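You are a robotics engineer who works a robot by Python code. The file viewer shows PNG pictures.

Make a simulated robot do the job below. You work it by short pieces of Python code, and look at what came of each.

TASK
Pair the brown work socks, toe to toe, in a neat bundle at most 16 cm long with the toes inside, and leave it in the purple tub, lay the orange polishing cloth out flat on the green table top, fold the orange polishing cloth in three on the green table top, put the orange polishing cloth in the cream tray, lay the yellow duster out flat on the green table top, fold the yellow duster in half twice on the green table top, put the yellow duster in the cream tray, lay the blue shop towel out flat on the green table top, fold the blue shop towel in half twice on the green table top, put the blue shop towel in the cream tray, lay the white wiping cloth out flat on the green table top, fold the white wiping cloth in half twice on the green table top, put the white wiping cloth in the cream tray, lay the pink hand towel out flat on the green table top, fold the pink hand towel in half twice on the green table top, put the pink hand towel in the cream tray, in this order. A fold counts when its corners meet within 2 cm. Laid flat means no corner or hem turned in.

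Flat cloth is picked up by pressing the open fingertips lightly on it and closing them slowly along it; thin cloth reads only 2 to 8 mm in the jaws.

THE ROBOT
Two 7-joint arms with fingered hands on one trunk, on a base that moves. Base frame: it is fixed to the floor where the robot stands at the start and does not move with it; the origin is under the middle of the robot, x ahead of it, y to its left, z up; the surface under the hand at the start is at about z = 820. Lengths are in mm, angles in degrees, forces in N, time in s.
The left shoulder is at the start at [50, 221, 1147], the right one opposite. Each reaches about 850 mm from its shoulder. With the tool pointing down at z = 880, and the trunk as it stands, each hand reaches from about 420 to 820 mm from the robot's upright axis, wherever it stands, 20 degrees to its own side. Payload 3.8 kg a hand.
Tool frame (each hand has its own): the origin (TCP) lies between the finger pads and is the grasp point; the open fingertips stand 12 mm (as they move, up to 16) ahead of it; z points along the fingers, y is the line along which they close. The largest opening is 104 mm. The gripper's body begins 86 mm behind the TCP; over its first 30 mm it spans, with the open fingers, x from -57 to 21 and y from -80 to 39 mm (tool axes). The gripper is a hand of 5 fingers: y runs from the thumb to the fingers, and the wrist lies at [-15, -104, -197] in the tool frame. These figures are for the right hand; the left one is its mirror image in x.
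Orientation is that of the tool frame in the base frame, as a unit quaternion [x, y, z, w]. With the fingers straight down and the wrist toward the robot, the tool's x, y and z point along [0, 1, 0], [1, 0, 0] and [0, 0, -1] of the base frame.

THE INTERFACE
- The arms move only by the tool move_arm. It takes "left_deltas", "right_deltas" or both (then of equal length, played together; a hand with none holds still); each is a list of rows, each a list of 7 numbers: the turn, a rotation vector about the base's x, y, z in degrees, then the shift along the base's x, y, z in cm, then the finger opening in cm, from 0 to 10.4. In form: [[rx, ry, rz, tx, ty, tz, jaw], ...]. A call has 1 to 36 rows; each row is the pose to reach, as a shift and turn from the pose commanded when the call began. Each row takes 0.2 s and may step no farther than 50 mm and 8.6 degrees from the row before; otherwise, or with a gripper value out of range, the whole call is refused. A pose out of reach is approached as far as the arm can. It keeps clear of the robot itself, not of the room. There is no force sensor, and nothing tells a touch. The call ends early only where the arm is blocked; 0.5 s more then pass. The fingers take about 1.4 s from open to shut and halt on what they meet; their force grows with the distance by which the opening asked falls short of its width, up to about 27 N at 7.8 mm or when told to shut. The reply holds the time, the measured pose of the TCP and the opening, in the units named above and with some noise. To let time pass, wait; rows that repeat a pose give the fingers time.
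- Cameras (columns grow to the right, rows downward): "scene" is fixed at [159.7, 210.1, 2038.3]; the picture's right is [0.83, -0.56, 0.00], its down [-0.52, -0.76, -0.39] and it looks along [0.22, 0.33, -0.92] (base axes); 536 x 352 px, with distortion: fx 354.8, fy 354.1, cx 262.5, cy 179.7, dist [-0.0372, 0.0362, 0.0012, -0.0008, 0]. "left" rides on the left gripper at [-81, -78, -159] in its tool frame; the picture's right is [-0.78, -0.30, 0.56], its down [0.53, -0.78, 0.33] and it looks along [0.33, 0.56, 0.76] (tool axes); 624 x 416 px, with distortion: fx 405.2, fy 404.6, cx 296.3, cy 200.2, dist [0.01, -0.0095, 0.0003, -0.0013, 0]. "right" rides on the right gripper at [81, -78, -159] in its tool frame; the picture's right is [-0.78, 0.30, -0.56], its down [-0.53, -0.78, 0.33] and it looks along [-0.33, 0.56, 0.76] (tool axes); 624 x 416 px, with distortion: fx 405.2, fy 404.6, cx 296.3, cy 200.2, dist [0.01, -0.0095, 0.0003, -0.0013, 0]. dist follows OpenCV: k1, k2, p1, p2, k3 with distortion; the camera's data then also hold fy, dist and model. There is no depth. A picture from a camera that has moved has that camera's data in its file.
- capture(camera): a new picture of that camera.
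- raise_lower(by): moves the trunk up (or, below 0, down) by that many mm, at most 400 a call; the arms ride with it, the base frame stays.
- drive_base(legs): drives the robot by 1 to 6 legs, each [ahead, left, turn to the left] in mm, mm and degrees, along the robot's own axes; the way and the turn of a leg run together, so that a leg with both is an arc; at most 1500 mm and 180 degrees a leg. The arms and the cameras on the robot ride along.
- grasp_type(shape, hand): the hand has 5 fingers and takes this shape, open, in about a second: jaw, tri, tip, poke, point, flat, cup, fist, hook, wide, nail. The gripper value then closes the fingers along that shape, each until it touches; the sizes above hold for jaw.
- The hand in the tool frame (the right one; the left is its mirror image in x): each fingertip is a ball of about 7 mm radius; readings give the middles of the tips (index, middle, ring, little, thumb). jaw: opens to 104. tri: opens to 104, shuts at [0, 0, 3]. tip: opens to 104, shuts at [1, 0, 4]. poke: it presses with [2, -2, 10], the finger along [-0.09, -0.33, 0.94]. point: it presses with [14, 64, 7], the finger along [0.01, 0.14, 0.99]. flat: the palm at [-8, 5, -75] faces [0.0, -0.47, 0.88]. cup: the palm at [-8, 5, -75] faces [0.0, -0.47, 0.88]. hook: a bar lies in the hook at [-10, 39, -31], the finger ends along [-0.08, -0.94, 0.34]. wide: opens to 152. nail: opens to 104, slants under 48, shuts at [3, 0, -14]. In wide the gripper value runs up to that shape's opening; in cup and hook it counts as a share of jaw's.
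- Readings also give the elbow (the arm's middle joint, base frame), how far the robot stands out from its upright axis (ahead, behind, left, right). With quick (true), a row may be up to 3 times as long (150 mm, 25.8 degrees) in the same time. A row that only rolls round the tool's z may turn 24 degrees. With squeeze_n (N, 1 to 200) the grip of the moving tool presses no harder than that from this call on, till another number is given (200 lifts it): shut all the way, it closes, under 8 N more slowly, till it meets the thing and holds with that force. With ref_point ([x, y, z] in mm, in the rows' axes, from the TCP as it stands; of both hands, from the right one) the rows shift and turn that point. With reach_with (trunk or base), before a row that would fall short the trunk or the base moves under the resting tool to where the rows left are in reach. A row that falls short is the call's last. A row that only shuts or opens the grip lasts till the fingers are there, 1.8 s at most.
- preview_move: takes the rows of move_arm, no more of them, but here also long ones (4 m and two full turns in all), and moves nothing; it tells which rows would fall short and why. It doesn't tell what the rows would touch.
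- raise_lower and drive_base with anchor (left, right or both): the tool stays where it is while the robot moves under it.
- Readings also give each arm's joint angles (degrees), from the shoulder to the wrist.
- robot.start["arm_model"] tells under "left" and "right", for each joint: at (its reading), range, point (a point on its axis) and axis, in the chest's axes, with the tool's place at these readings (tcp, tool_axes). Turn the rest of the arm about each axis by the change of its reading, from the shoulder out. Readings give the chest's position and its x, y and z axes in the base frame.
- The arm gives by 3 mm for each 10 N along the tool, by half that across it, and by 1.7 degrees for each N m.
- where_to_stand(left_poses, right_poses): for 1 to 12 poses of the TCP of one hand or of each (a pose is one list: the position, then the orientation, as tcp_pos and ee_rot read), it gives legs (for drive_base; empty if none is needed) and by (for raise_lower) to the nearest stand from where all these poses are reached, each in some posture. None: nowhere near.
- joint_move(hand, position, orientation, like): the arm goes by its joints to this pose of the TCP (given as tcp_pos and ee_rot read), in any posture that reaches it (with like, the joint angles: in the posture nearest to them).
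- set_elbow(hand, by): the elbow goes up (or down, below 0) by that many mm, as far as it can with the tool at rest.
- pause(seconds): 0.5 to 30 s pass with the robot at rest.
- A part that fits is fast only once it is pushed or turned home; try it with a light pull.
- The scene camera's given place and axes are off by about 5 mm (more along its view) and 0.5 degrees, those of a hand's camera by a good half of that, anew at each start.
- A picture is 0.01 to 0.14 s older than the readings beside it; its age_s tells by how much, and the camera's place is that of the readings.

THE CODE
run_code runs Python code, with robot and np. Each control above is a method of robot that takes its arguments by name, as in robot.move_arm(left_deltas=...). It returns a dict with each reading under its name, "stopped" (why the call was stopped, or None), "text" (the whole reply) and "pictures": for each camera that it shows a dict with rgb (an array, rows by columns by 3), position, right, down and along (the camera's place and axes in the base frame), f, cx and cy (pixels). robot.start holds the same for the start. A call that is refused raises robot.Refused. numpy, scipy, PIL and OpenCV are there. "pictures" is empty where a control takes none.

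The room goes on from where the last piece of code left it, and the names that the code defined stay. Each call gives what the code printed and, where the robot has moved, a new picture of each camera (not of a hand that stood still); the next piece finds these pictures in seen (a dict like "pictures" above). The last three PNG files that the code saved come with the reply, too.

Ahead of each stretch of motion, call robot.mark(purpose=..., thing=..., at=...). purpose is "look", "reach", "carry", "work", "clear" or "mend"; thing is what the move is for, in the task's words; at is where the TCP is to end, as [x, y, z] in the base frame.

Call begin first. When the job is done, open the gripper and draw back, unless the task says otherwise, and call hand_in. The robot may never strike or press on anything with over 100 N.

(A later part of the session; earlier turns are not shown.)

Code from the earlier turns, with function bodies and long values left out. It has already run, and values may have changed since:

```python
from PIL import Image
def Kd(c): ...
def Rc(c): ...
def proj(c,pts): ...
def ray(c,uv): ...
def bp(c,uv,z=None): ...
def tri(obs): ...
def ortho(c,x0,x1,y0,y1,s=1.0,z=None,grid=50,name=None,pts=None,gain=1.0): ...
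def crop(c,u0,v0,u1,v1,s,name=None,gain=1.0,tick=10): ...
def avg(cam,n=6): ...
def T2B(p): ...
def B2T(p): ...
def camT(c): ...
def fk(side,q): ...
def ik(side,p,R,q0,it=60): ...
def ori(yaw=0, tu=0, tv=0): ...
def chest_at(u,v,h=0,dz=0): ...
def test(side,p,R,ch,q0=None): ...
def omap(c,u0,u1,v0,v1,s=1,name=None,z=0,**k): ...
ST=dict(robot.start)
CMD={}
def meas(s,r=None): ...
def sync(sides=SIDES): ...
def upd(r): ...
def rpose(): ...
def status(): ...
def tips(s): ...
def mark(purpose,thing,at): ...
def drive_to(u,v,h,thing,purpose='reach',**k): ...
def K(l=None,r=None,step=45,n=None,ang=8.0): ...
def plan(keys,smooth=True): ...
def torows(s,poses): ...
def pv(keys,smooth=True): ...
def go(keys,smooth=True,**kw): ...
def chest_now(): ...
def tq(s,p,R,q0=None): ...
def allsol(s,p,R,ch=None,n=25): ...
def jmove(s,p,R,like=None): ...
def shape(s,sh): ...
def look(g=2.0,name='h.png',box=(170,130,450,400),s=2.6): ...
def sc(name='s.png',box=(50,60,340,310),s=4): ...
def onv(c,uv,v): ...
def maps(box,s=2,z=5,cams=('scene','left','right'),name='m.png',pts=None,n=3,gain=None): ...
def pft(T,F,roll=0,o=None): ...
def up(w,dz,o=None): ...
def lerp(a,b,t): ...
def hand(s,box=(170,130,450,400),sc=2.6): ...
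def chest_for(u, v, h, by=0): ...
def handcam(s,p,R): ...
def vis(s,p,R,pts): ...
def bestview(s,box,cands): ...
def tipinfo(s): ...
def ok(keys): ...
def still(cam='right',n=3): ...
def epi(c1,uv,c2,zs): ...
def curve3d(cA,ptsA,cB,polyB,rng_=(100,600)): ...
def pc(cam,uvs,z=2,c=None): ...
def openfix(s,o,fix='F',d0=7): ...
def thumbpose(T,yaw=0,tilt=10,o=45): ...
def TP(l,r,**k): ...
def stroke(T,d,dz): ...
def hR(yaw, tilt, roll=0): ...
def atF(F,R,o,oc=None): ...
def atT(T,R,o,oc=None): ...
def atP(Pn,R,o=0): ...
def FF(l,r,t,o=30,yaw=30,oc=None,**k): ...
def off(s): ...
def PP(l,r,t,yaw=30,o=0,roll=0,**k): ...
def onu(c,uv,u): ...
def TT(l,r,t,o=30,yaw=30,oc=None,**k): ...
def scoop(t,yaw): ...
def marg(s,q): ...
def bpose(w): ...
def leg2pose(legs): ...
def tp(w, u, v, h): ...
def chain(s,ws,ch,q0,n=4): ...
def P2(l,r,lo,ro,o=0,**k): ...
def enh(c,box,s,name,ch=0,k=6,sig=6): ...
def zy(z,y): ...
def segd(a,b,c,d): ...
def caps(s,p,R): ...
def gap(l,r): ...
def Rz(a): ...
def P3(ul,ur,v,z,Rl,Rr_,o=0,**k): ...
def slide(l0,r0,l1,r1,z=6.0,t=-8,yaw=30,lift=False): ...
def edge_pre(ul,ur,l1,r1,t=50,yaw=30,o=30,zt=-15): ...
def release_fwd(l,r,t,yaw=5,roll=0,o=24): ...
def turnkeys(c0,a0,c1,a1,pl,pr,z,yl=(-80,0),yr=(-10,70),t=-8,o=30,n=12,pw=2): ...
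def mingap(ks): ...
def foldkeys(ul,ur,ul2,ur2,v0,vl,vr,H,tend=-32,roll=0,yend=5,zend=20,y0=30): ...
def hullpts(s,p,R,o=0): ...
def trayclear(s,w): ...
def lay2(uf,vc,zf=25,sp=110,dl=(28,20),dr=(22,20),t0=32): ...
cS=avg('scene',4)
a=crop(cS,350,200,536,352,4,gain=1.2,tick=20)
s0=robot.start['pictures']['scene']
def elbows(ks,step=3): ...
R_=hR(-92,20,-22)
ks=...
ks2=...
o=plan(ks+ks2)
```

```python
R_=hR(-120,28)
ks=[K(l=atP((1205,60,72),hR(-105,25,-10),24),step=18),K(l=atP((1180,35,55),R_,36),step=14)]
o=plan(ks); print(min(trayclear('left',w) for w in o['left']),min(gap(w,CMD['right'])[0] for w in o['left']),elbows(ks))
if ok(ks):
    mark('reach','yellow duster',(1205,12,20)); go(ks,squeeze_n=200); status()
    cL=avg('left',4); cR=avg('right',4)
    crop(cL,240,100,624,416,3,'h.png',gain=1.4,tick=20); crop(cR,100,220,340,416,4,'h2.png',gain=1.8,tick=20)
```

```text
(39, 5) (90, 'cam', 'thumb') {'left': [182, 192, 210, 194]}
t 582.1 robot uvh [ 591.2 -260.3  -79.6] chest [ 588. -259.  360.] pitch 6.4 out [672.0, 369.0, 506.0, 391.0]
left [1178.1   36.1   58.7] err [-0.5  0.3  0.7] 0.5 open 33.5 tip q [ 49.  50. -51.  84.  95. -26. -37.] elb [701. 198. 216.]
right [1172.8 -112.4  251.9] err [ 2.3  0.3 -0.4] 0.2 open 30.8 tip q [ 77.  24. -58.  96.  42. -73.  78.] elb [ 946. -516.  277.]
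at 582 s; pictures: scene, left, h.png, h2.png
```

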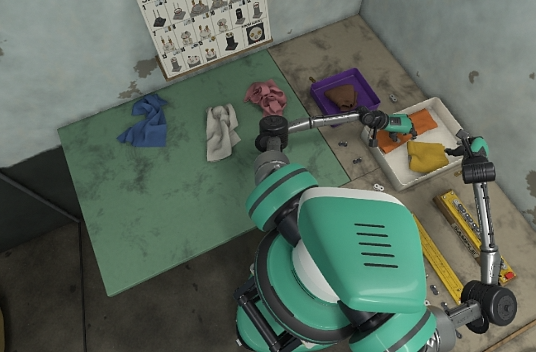

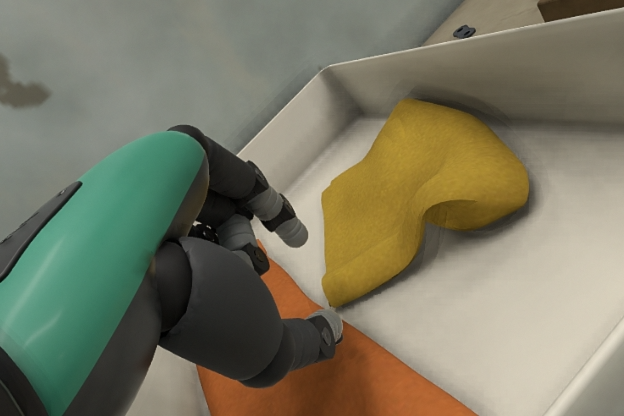

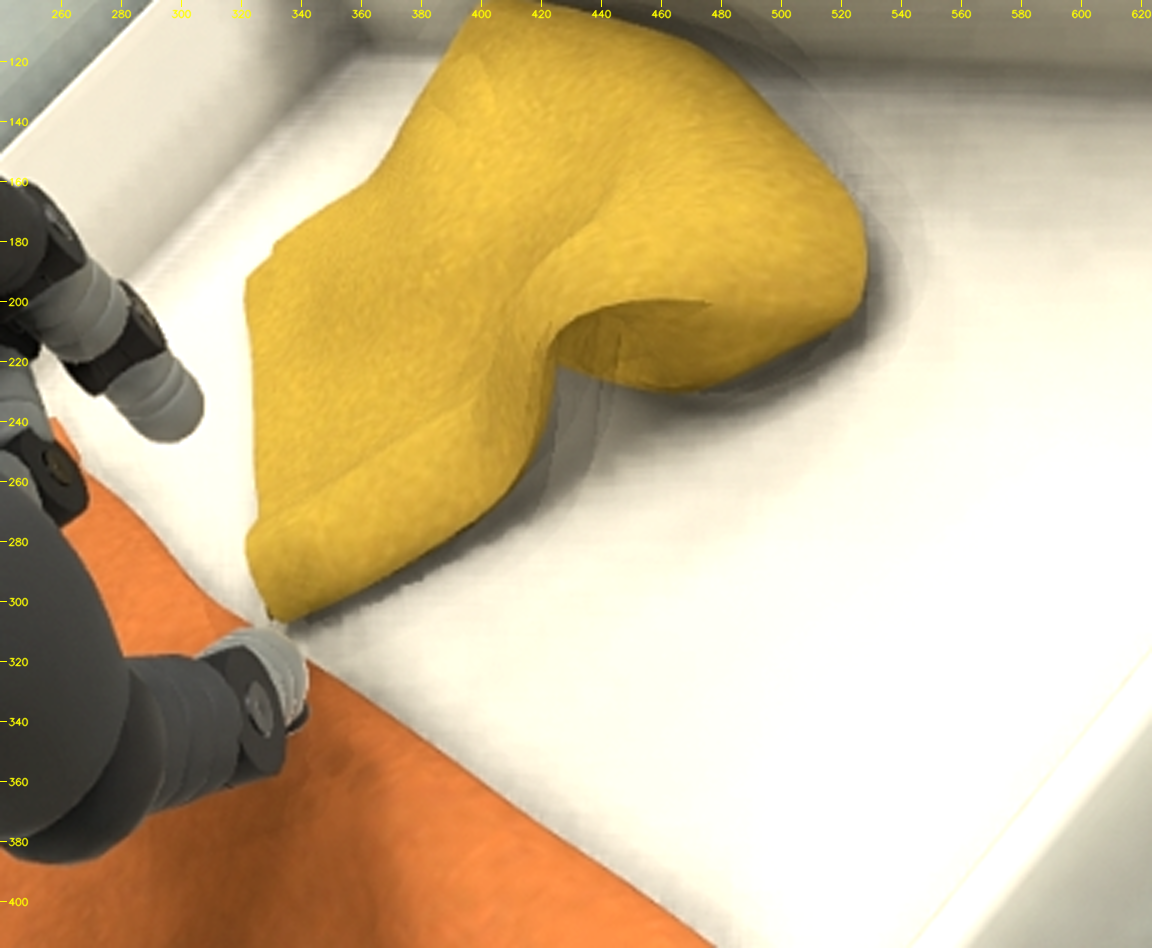

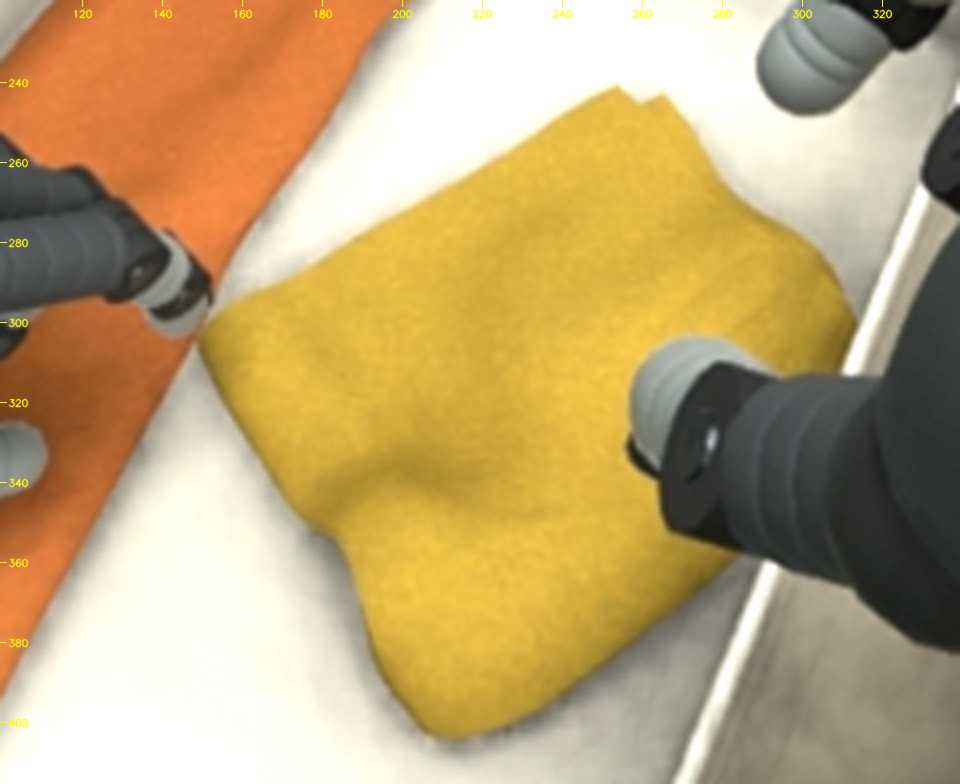

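```python
L,Rr=camT(cL),camT(cR)
for uv in [(332,305),(370,290),(400,273),(415,253),(423,230),(426,211),(445,201),(476,201),(525,203),(470,230),(428,222)]:
    e=epi(cL,uv,cR,[4,12,20,28,36,44]); print(uv,[ (int(a[0]),int(a[1]),int(a[2]),int(a[3]),int(a[4])) for a in e])
im=crop(cR,130,280,250,410,7,gain=1.8,tick=10); Image.fromarray(im).save('h2.png')
```

```text
(332, 305) [(1215, 37, 4, 151, 306), (1205, 37, 12, 144, 312), (1195, 37, 20, 136, 317), (1184, 37, 28, 128, 324), (1174, 37, 36, 120, 330), (1164, 37, 44, 111, 337)]
(370, 290) [(1198, 16, 4, 159, 328), (1188, 17, 12, 152, 334), (1179, 18, 20, 144, 339), (1169, 19, 28, 136, 345), (1160, 20, 36, 127, 351), (1151, 21, 44, 117, 358)]
(400, 273) [(1188, -2, 4, 170, 344), (1179, 0, 12, 162, 349), (1170, 2, 20, 154, 354), (1161, 4, 28, 145, 359), (1152, 6, 36, 135, 365), (1143, 8, 44, 125, 371)]
(415, 253) [(1189, -17, 4, 184, 348), (1180, -14, 12, 175, 353), (1171, -11, 20, 167, 358), (1162, -9, 28, 158, 363), (1153, -6, 36, 148, 369), (1144, -3, 44, 137, 375)]
(423, 230) [(1197, -32, 4, 201, 347), (1188, -29, 12, 193, 352), (1178, -25, 20, 184, 357), (1169, -22, 28, 174, 362), (1159, -18, 36, 164, 368), (1150, -14, 44, 153, 374)]
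(426, 211) [(1206, -45, 4, 217, 343), (1197, -41, 12, 208, 348), (1187, -37, 20, 199, 353), (1177, -32, 28, 189, 358), (1167, -28, 36, 178, 364), (1157, -24, 44, 167, 370)]
(445, 201) [(1199, -55, 4, 223, 354), (1190, -51, 12, 214, 358), (1180, -46, 20, 204, 363), (1170, -41, 28, 194, 368), (1161, -37, 36, 183, 374), (1151, -32, 44, 172, 380)]
(476, 201) [(1179, -61, 4, 219, 375), (1171, -56, 12, 210, 379), (1162, -51, 20, 200, 384), (1154, -46, 28, 189, 389), (1145, -41, 36, 178, 394), (1137, -36, 44, 167, 399)]
(525, 203) [(1152, -67, 4, 211, 406), (1145, -61, 12, 202, 410), (1138, -56, 20, 192, 414), (1131, -51, 28, 181, 418), (1123, -45, 36, 170, 422), (1116, -40, 44, 158, 427)]
(470, 230) [(1169, -42, 4, 196, 378), (1161, -38, 12, 187, 383), (1153, -34, 20, 178, 387), (1145, -30, 28, 168, 392), (1137, -26, 36, 158, 397), (1129, -22, 44, 146, 402)]
(428, 222) [(1198, -38, 4, 207, 348), (1189, -34, 12, 199, 353), (1179, -31, 20, 189, 358), (1170, -27, 28, 180, 363), (1160, -23, 36, 169, 369), (1151, -19, 44, 158, 375)]
at 582 s; pictures: h2.png
```

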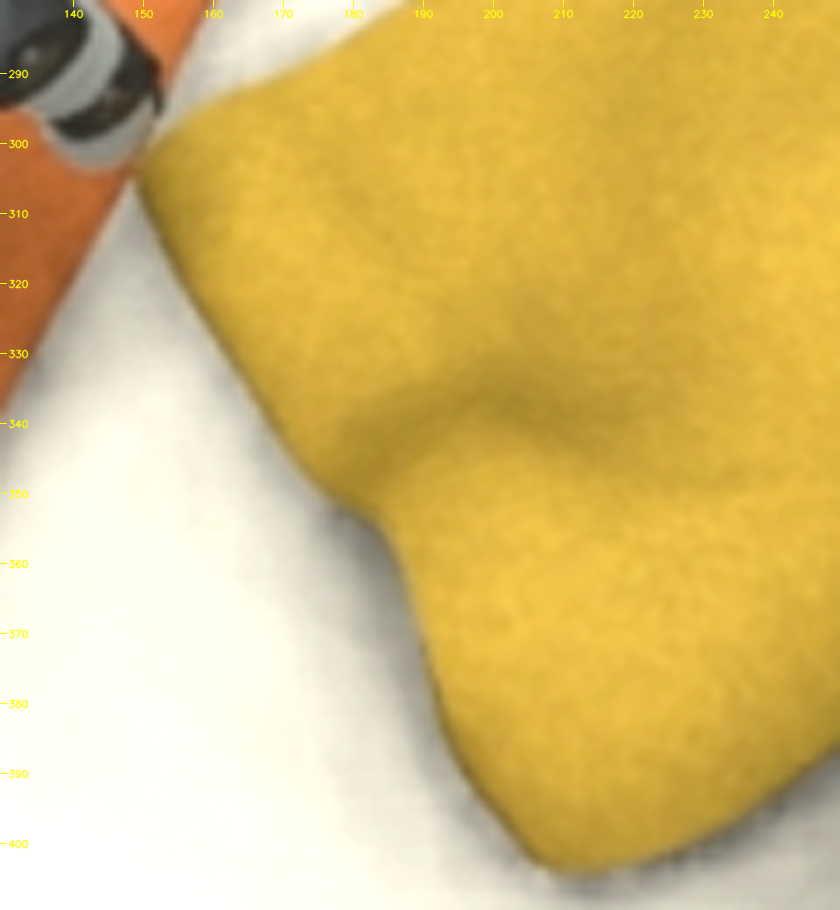

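```python
Rv=hR(18,-42)
ks=[K(l=atP((1170,25,115),hR(-90,15),32),r=atP((1175,-200,250),CMD['right'][1],30),step=25),
    K(l=atP((1165,5,125),hR(-30,-15),30),r=atP((1180,-260,240),CMD['right'][1],30),step=25),
    K(l=atF((1152,-10,75),hR(12,-38),30),r=atP((1180,-260,240),CMD['right'][1],30),step=20),
    K(l=atF((1152,-20,22),Rv,30),r=atP((1180,-260,240),CMD['right'][1],30),step=14)]
k2=[K(l=atF((1158,-36,17),Rv,30),step=8),K(l=atF((1165,-53,17),Rv,30),step=7)]
o=plan(ks+k2); print(min(trayclear('left',w) for w in o['left']),mingap(ks+k2),elbows(ks+k2),ok(ks+k2),len(o['left']))
print(tq('left',*k2[-1]['left'][:2]))
```

```text
(11, 10) ((121, 'cam', 'thumb'), 7) {'left': [232, 252, 254, 286, 334, 351, 336, 307, 286, 281, 279], 'right': [291, 299, 304, 305, 305, 305, 305, 305, 305, 305, 305]} True 30
(array([ 62.,  15., -44.,  62.,  48., -98., 127.]), np.float64(0.0), np.float64(0.0), array([822.,  65., 212.]))
at 582 s; pictures: scene
```

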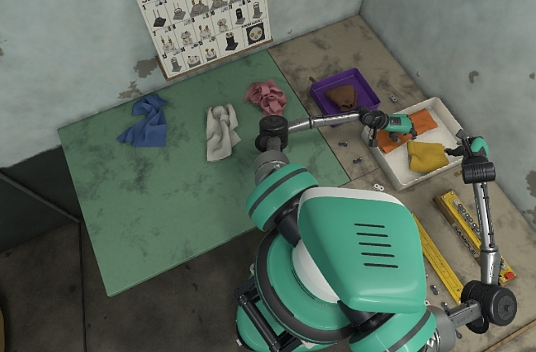

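```python
mark('mend','yellow duster',(1166,-55,25)); go(ks); status(); tipinfo('left')
cL=avg('left',3); crop(cL,200,130,480,400,3.6,'h.png',gain=1.4,tick=20)
L=camT(cL); print(proj(L,[(1168,-41,29),(1155,-47,26),(1150,-65,6),(1177,-32,28),(1165,-53,17)]).round())
```

```text
t 587.5 robot uvh [ 591.2 -260.3  -79.6] chest [ 588. -260.  360.] pitch 6.4 out [629.0, 369.0, 354.0, 504.0]
left [1154.   -31.9   39.7] err [-2.3  1.1  0. ] 0.7 open 31.1 tip q [  56.   15.  -32.   67.   38. -104.  121.] elb [809.  67. 191.]
right [1180.4 -262.3  241.9] err [ 0.6 -0.6 -1. ] 0.2 open 29.8 tip q [ 68.  48. -50. 108.  55. -66.  67.] elb [ 895. -631.  272.]
left open 31.1 err [-2.3  1.1  0. ] tool [[0.1, 22.6, 3.3], [-0.6, -24.4, 2.2]] F,T [[1149.2, -18.0, 22.2], [1160.7, -50.4, 54.3]]
[[336. 273.]
 [317. 287.]
 [325. 300.]
 [349. 252.]
 [341. 285.]]
at 587 s; pictures: scene, right, left, h.png
```

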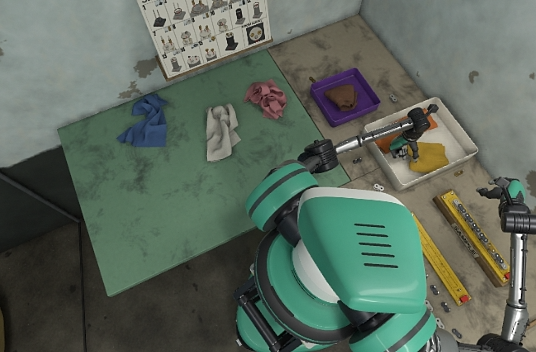

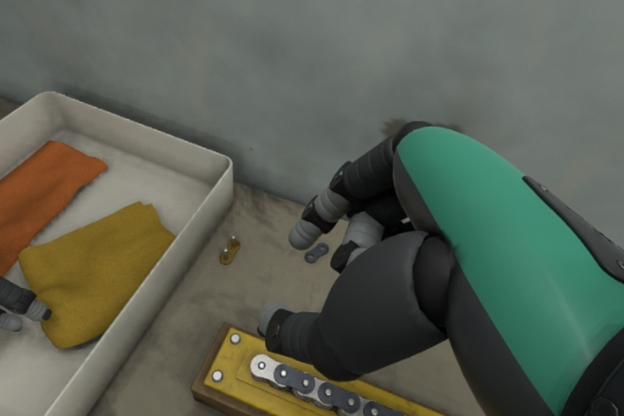

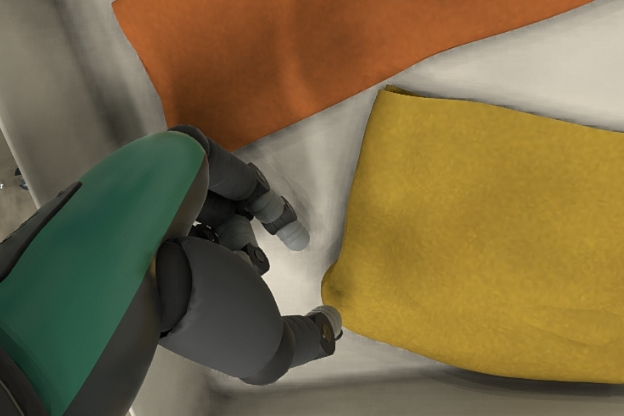

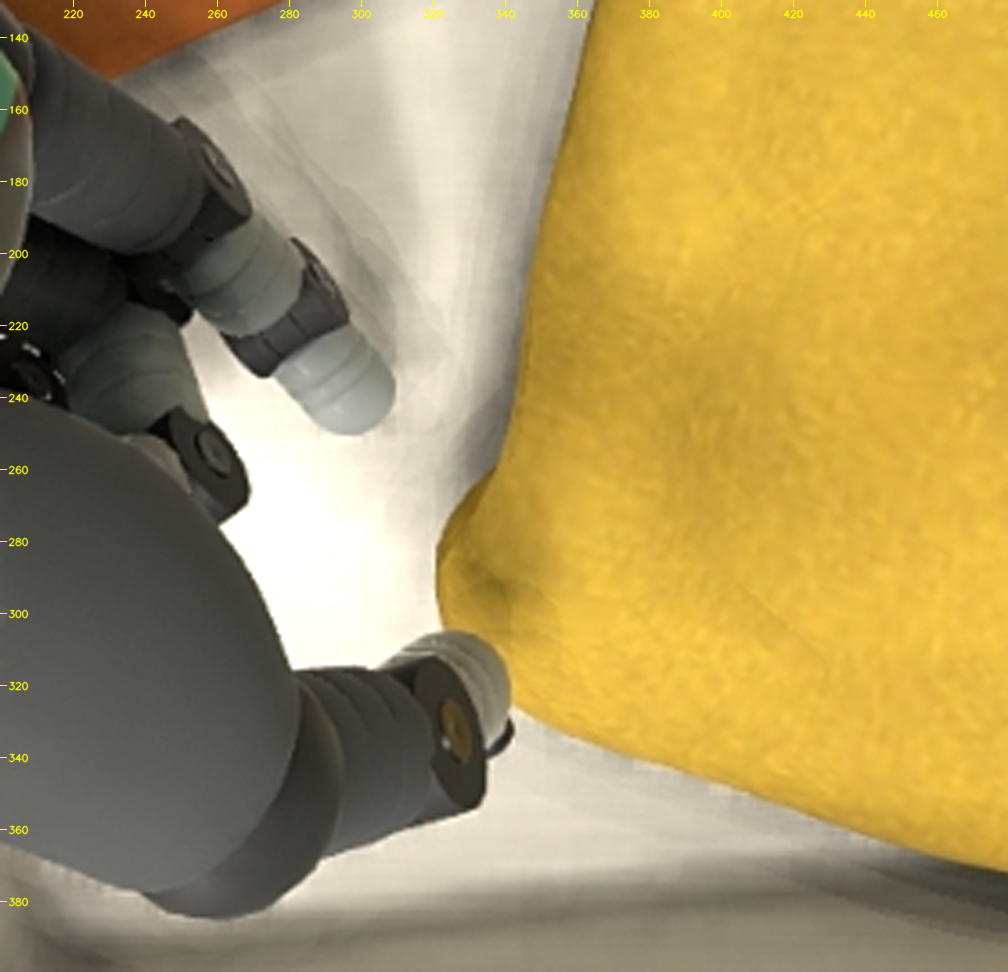

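```python
go([K(l=atF((1160,-33,16.5),Rv,30),step=8),K(l=atF((1174,-51,16.5),Rv,30),step=7)]); tipinfo('left')
cL=avg('left',2); a=crop(cL,200,170,440,380,3.4,gain=1.4,tick=20); cR=avg('right',2); b=crop(cR,0,190,200,400,3.4,gain=1.8,tick=20)
Image.fromarray(np.hstack([a,b])).save('h.png')
```

```text
left open 31.1 err [-1.2  1.5 -0.1] tool [[0.1, 22.6, 3.3], [-0.6, -24.4, 2.2]] F,T [[1172.4, -48.6, 16.6], [1183.7, -81.0, 48.7]]
at 589 s; pictures: scene, left, h.png
```

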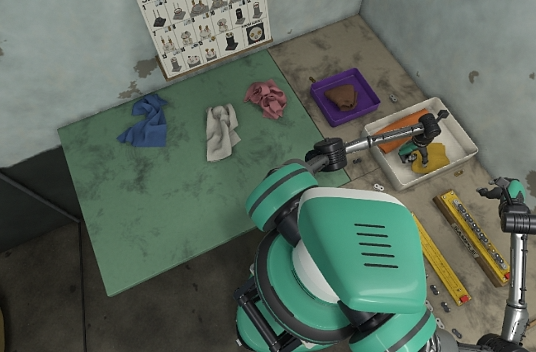

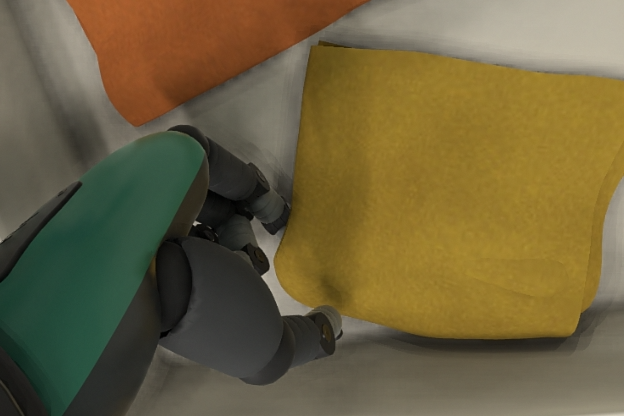

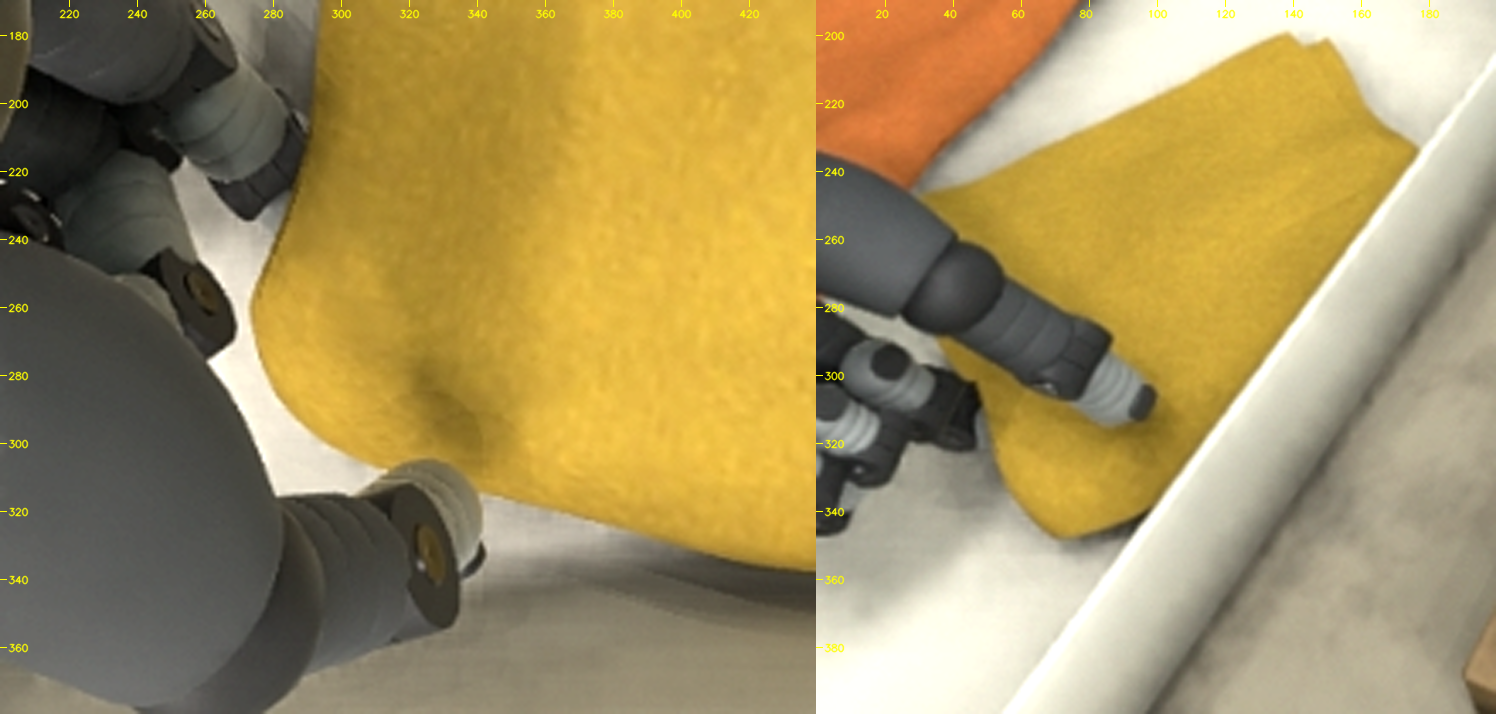

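```python
w=atP((1181,-58,26),Rv,0); go([K(l=w,n=4),K(l=w,n=2)],squeeze_n=8); tipinfo('left')
ks=[K(l=atP((1182,-52,60),hR(16,-36)),step=12),K(l=atP((1190,-25,140),hR(5,-22)),step=22)]
go(ks); tipinfo('left')
cL=avg('left',1); a=crop(cL,200,130,560,416,2.4,gain=1.4,tick=20); cR=avg('right',1); b=crop(cR,0,60,286,346,2.4,gain=1.8,tick=20)
Image.fromarray(np.hstack([a,b])).save('h.png')
```

```text
left open 0.0 err [-0.3  0.5  0.8] tool [[-3.5, 6.1, 4.8], [-0.1, -10.1, 4.8]] F,T [[1182.9, -53.0, 21.6], [1183.4, -65.5, 32.4]]
left open 0.0 err [-0.4 -0.   0.5] tool [[-3.9, 5.7, 5.0], [-0.9, -10.4, 3.4]] F,T [[1193.0, -20.0, 136.9], [1191.3, -34.6, 144.4]]
at 594 s; pictures: scene, left, h.png
```

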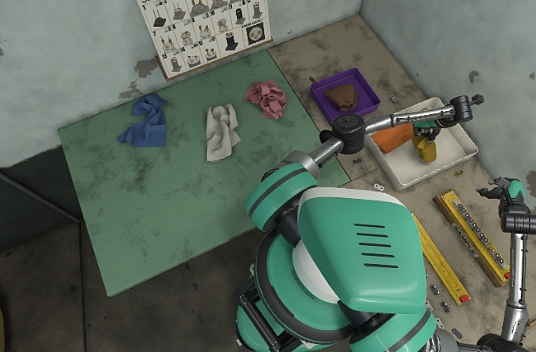

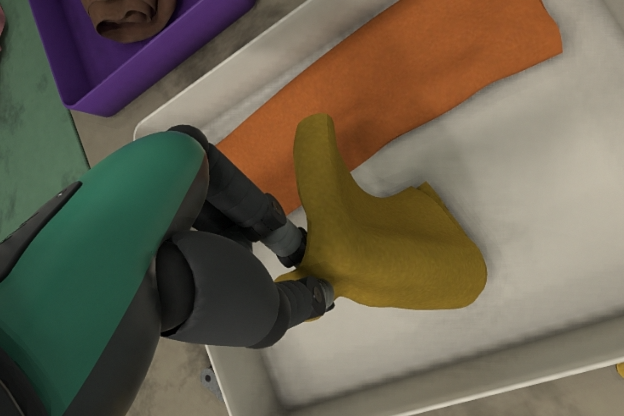

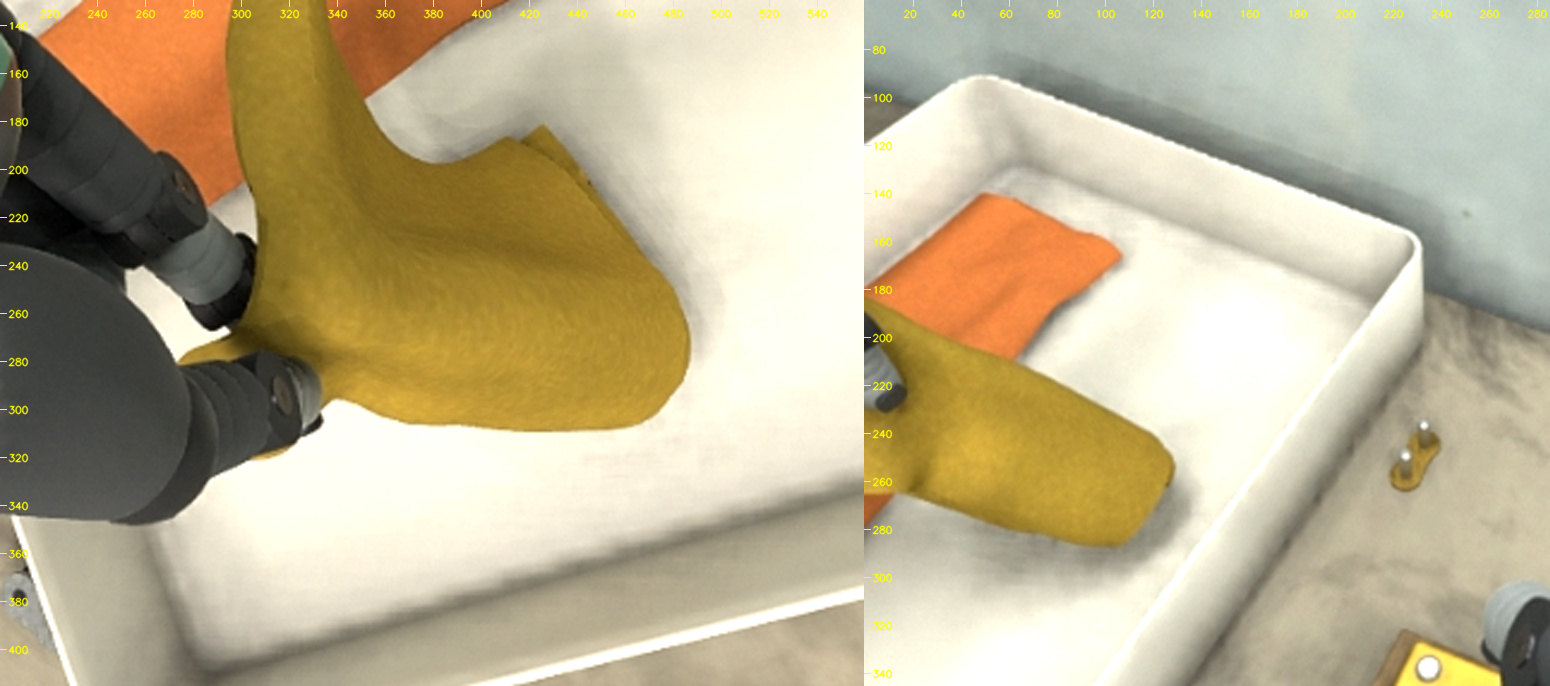

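```python
Rw=Rz(-80)@ori(0,-55,0)
ks=[K(l=atP((1190,15,190),hR(-40,-5)),r=atP((1200,-230,225),Rz(-80)@ori(0,-45,0),30),step=22,ang=7),K(l=atP((1185,55,215),hR(-125,12)),r=atP((1215,-120,175),Rw,30),step=22,ang=7)]
print(mingap(ks),elbows(ks))
if ok(ks):
    mark('mend','yellow duster',(1185,55,215)); go(ks); status(); still('right',4)
    cL=avg('left',1); cR=avg('right',1)
    Image.fromarray(np.hstack([crop(cL,200,130,560,416,2.4,gain=1.4,tick=20),crop(cR,0,60,360,346,2.4,gain=1.8,tick=20)])).save('h.png'); cS=sc(box=(370,70,510,190),s=6)
```

```text
((155, 'cam', 'palm'), 6) {'left': [362, 386, 388, 369, 348, 330, 312, 299], 'right': [280, 274, 263, 252, 241, 230, 219, 214]}
t 598.3 robot uvh [ 591.2 -260.3  -79.6] chest [ 589. -258.  361.] pitch 6.3 out [692.0, 369.0, 493.0, 413.0]
left [1183.6   54.   219.6] err [-0.8 -1.4  1.3] 0.5 open 0.0 tip q [ 78.  47. -56.  77.  91. -60. -24.] elb [760. 198. 305.]
right [1215.5 -122.9  177.6] err [-0.  -0.2  0.6] 0.2 open 29.8 tip q [ 61.  27. -50.  82.  65. -42.  56.] elb [ 914. -538.  213.]
[None, None, None, None] [109124, 1298, 803]
at 599 s; pictures: scene, right, left, h.png, s.png
```

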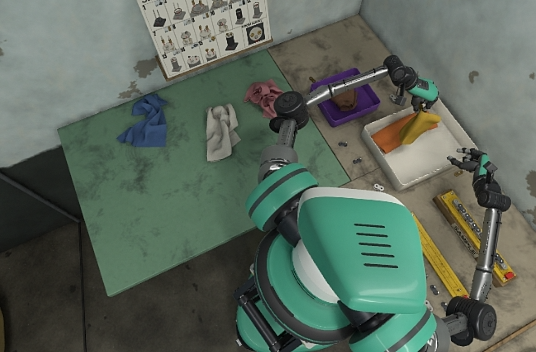

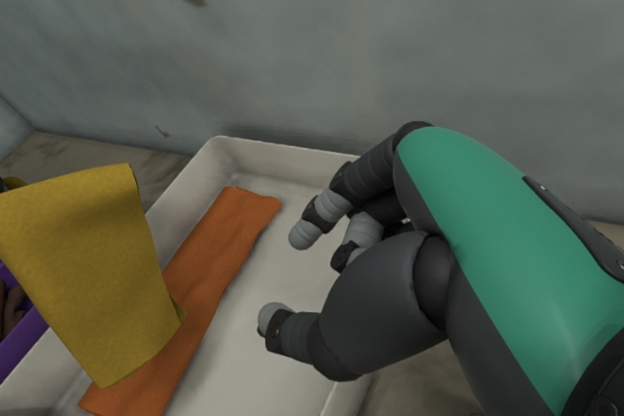

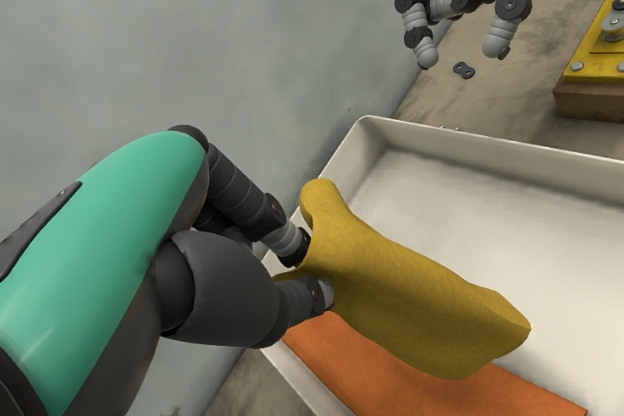

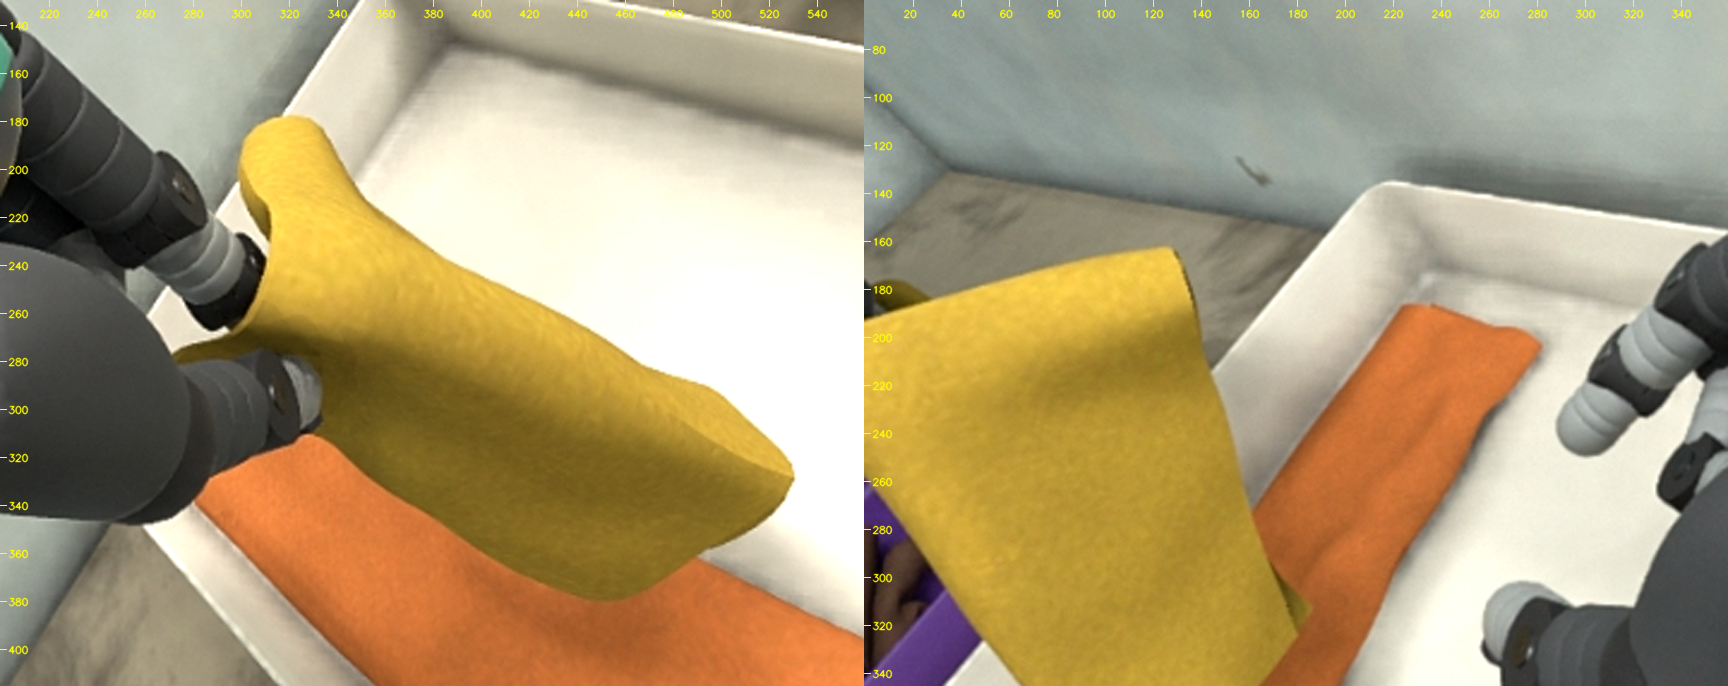

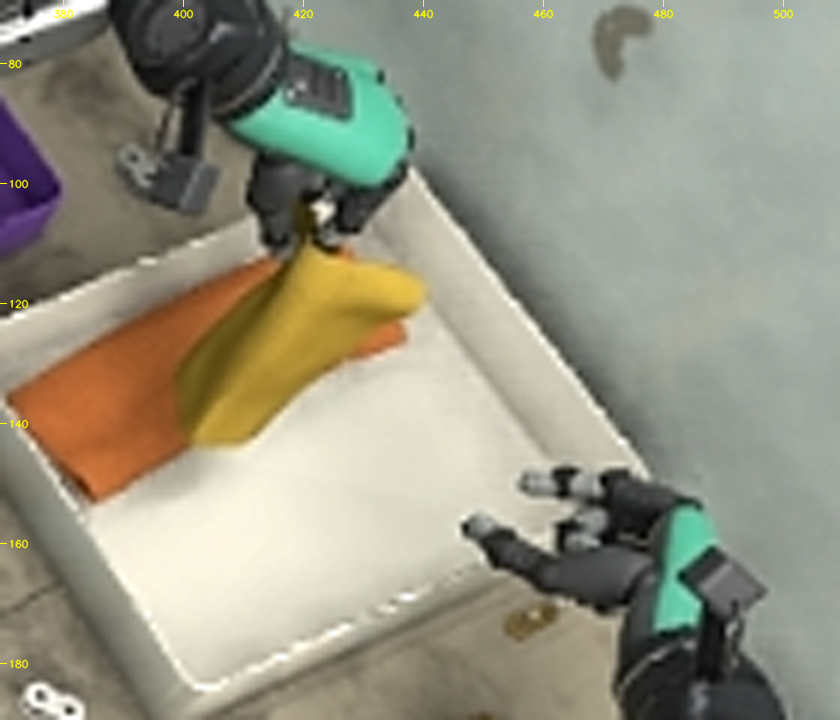

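```python
status()
```

```text
t 598.3 robot uvh [ 591.2 -260.3  -79.6] chest [ 589. -258.  361.] pitch 6.3 out [692.0, 369.0, 493.0, 413.0]
left [1183.6   54.   219.6] err [-0.8 -1.4  1.3] 0.5 open 0.0 tip q [ 78.  47. -56.  77.  91. -60. -24.] elb [760. 198. 305.]
right [1215.5 -122.9  177.6] err [-0.  -0.2  0.6] 0.2 open 29.8 tip q [ 61.  27. -50.  82.  65. -42.  56.] elb [ 914. -538.  213.]
at 599 s; pictures: none, as the robot has not moved
```

```python
cS=avg('scene',6); cL=avg('left',4); cR_=avg('right',4)
crop(cS,380,60,500,170,8,'s.png',gain=1.3,tick=10)
crop(cL,0,0,624,416,1.7,'l.png',gain=1.6,tick=50)
crop(cR_,0,0,624,416,1.7,'r.png',gain=1.6,tick=50)
```

```text
at 599 s; pictures: s.png, l.png, r.png
```

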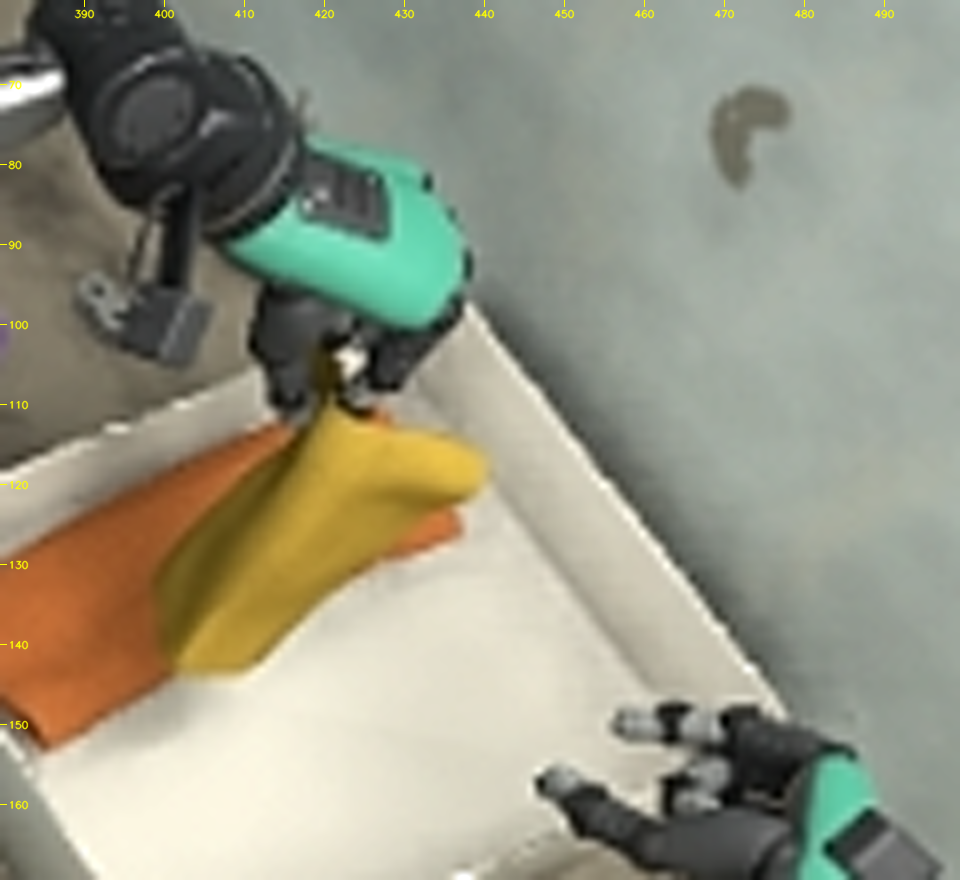

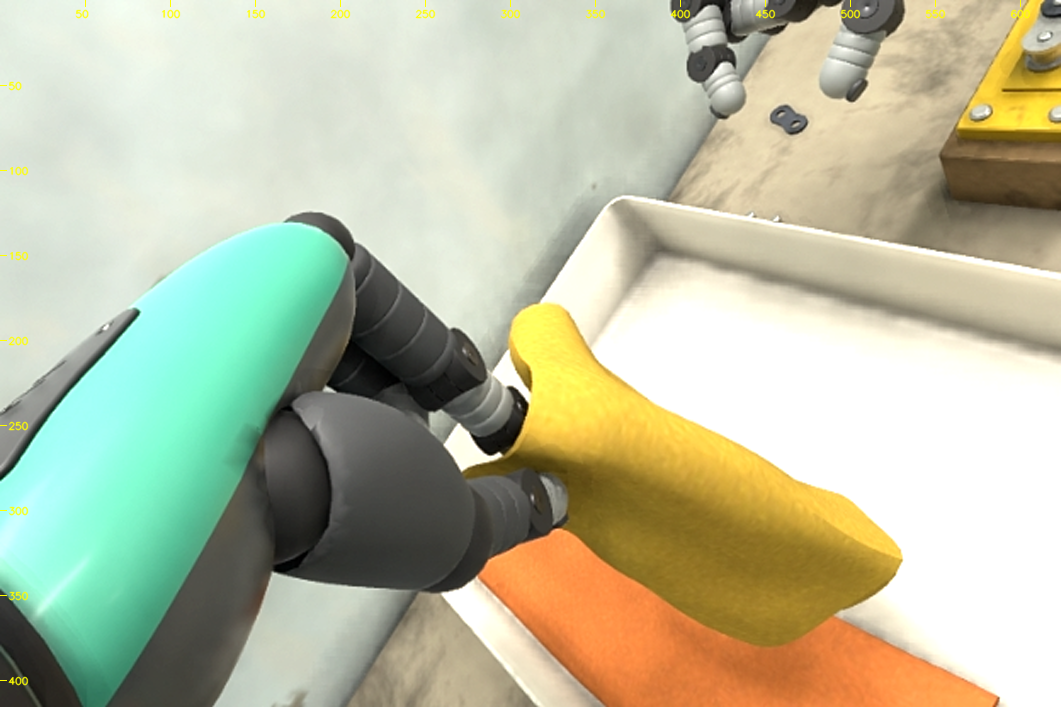

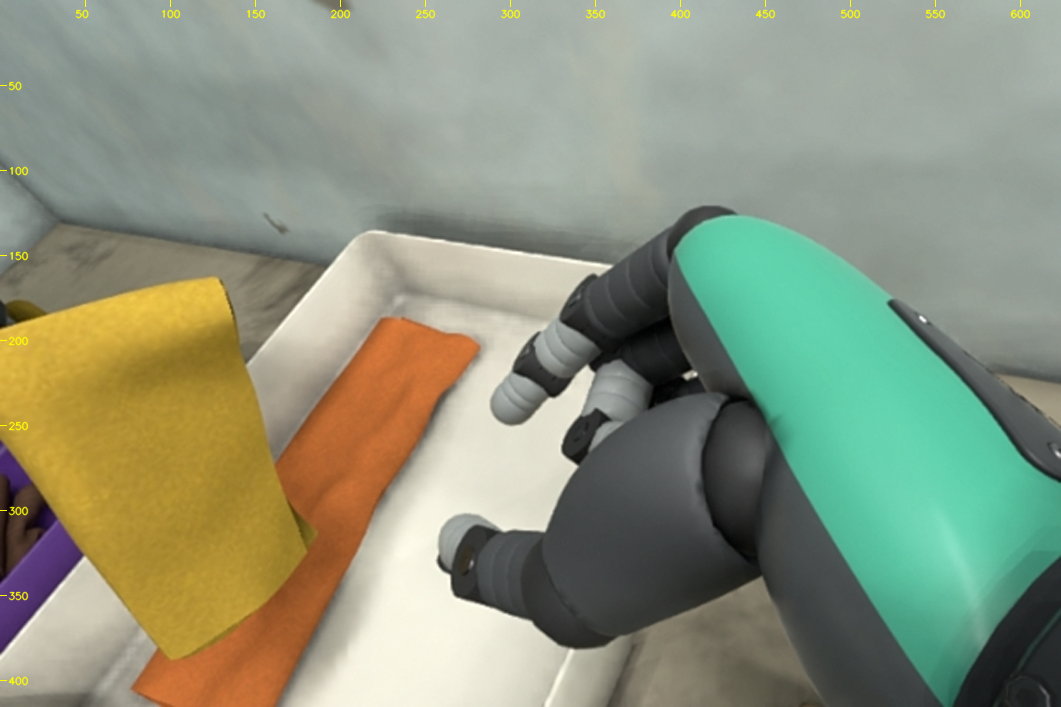

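```python
print(epi(cR_,(128,164),cL,np.arange(150,230,8)))
print(epi(cR_,(128,164),cS,np.arange(150,230,8)))
print(epi(cR_,(80,169),cL,np.arange(150,230,8)))
print(epi(cR_,(137,192),cL,np.arange(130,210,8)))
a=crop(cL,260,160,400,300,6,gain=1.3,tick=10); b=crop(cR_,40,140,180,280,6,gain=1.6,tick=10)
Image.fromarray(np.hstack([a,b])).save('h.png')
```

```text
[[1279.    95.   150.   252.3  303.1]
 [1274.    82.   158.   258.9  286.8]
 [1268.    68.   166.   265.9  269.6]
 [1263.    55.   174.   273.2  251.6]
 [1257.    41.   182.   281.   232.6]
 [1252.    28.   190.   289.1  212.5]
 [1247.    14.   198.   297.8  191.3]
 [1241.     0.   206.   306.9  168.8]
 [1236.   -13.   214.   316.6  144.9]
 [1230.   -27.   222.   326.9  119.4]]
[[1279.    95.   150.   428.1  105.3]
 [1274.    82.   158.   430.1  107.4]
 [1268.    68.   166.   432.1  109.6]
 [1263.    55.   174.   434.2  111.8]
 [1257.    41.   182.   436.4  114. ]
 [1252.    28.   190.   438.5  116.3]
 [1247.    14.   198.   440.8  118.6]
 [1241.     0.   206.   443.1  121. ]
 [1236.   -13.   214.   445.4  123.4]
 [1230.   -27.   222.   447.8  125.9]]
[[1264.   151.   150.   219.9  381.2]
 [1259.   135.   158.   227.7  362.2]
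 [1254.   119.   166.   235.8  342.3]
 [1249.   103.   174.   244.3  321.4]
 [1245.    87.   182.   253.3  299.4]
 [1240.    71.   190.   262.7  276.2]
 [1235.    55.   198.   272.7  251.9]
 [1230.    39.   206.   283.1  226.1]
 [1225.    23.   214.   294.2  198.9]
 [1221.     7.   222.   305.9  170.1]]
[[1265.    88.   130.   284.8  311.7]
 [1261.    76.   138.   290.2  297. ]
 [1257.    64.   146.   295.8  281.6]
 [1252.    52.   154.   301.7  265.5]
 [1248.    40.   162.   307.8  248.6]
 [1244.    28.   170.   314.3  230.9]
 [1239.    16.   178.   321.1  212.3]
 [1235.     4.   186.   328.2  192.6]
 [1230.    -8.   194.   335.7  171.9]
 [1226.   -20.   202.   343.7  150.1]]
at 599 s; pictures: h.png
```

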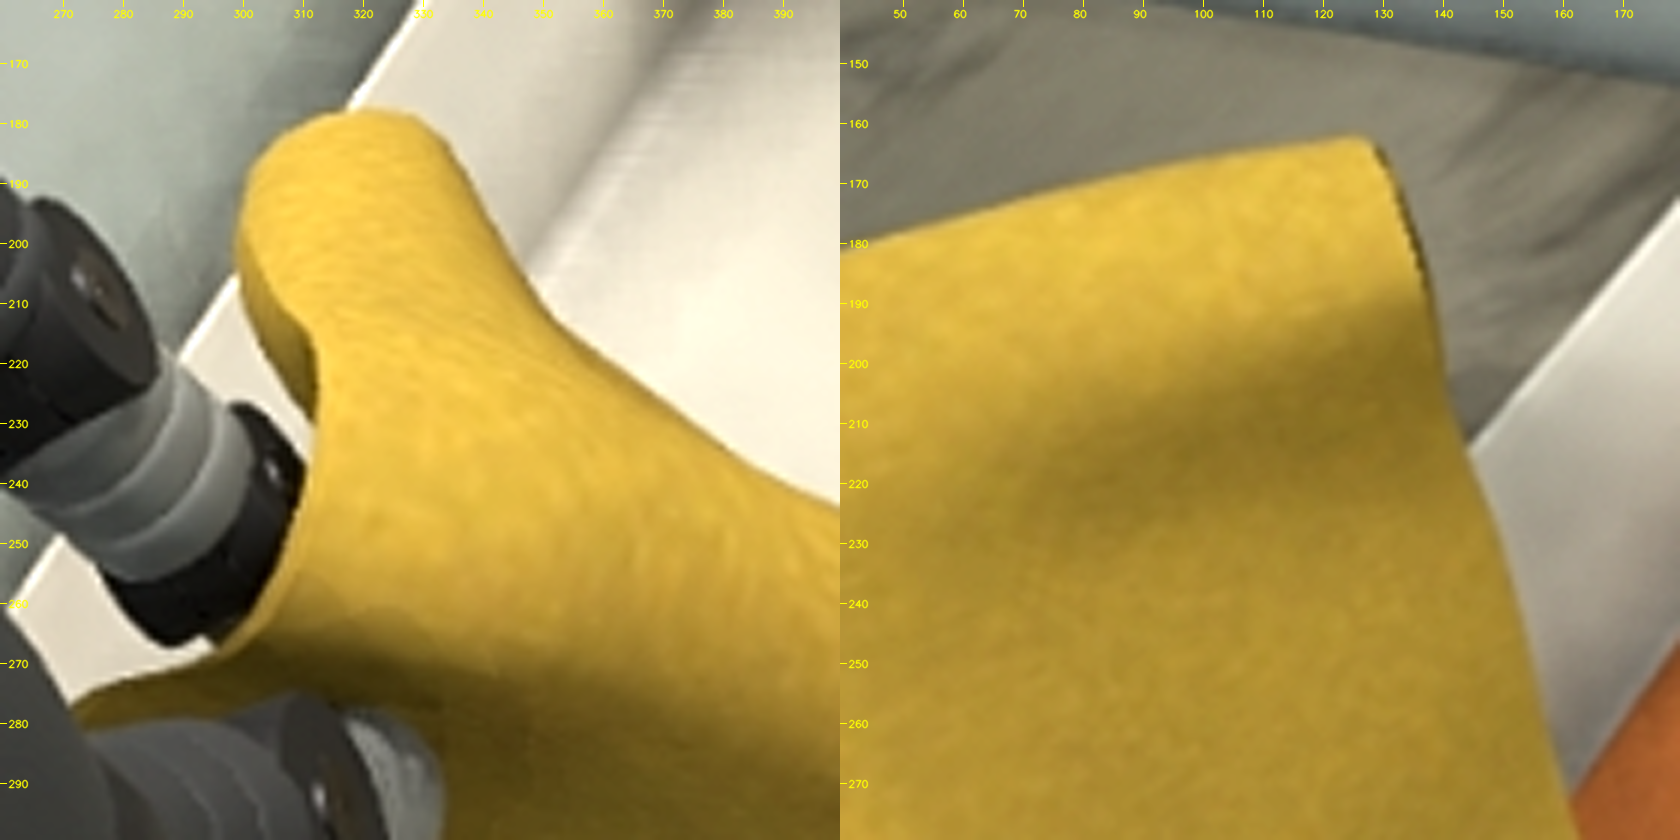

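```python
print(epi(cR_,(103,387),cL,np.arange(60,170,10)))
print(epi(cR_,(182,319),cL,np.arange(60,170,10)))
print(epi(cR_,(186,315),cS,np.arange(60,170,10)))
print(epi(cR_,(103,387),cS,np.arange(60,170,10)))
a=crop(cL,260,160,560,400,3,gain=1.2,tick=20); b=crop(cR_,0,150,240,390,3,gain=1.6,tick=20)
Image.fromarray(np.hstack([a,b])).save('h.png')
print(tips('left').round())
```

```text
[[1125.    56.    60.   516.1  411.2]
 [1126.    46.    70.   517.7  392.3]
 [1127.    36.    80.   519.4  372.8]
 [1128.    26.    90.   521.1  352.5]
 [1129.    16.   100.   522.9  331.5]
 [1130.     6.   110.   524.7  309.7]
 [1131.    -4.   120.   526.6  287.1]
 [1132.   -14.   130.   528.6  263.6]
 [1133.   -24.   140.   530.7  239.2]
 [1134.   -34.   150.   532.8  213.8]
 [1135.   -44.   160.   535.1  187.4]]
[[1196.    25.    60.   440.7  311.5]
 [1195.    16.    70.   443.2  297.8]
 [1193.     7.    80.   445.8  283.5]
 [1191.    -2.    90.   448.5  268.6]
 [1190.   -11.   100.   451.4  252.9]
 [1188.   -19.   110.   454.3  236.6]
 [1187.   -28.   120.   457.5  219.5]
 [1185.   -37.   130.   460.7  201.6]
 [1184.   -46.   140.   464.2  182.8]
 [1182.   -55.   150.   467.8  163. ]
 [1180.   -64.   160.   471.6  142.1]]
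[[1200.    23.    60.   412.5  141.5]
 [1199.    15.    70.   414.5  142.2]
 [1197.     6.    80.   416.6  142.9]
 [1195.    -3.    90.   418.8  143.6]
 [1193.   -12.   100.   420.9  144.4]
 [1192.   -21.   110.   423.2  145.2]
 [1190.   -29.   120.   425.4  146. ]
 [1188.   -38.   130.   427.7  146.8]
 [1187.   -47.   140.   430.1  147.6]
 [1185.   -56.   150.   432.5  148.4]
 [1183.   -64.   160.   435.   149.3]]
[[1125.    56.    60.   391.   142.4]
 [1126.    46.    70.   393.6  143.1]
 [1127.    36.    80.   396.3  143.8]
 [1128.    26.    90.   399.1  144.5]
 [1129.    16.   100.   401.9  145.3]
 [1130.     6.   110.   404.7  146. ]
 [1131.    -4.   120.   407.7  146.8]
 [1132.   -14.   130.   410.6  147.5]
 [1133.   -24.   140.   413.7  148.3]
 [1134.   -34.   150.   416.8  149.2]
 [1135.   -44.   160.   419.9  150. ]]
[[1187.   47.  216.]
 [1176.   70.  277.]
 [1183.   84.  283.]
 [1188.   96.  287.]
 [1175.   59.  214.]]
at 599 s; pictures: h.png
```

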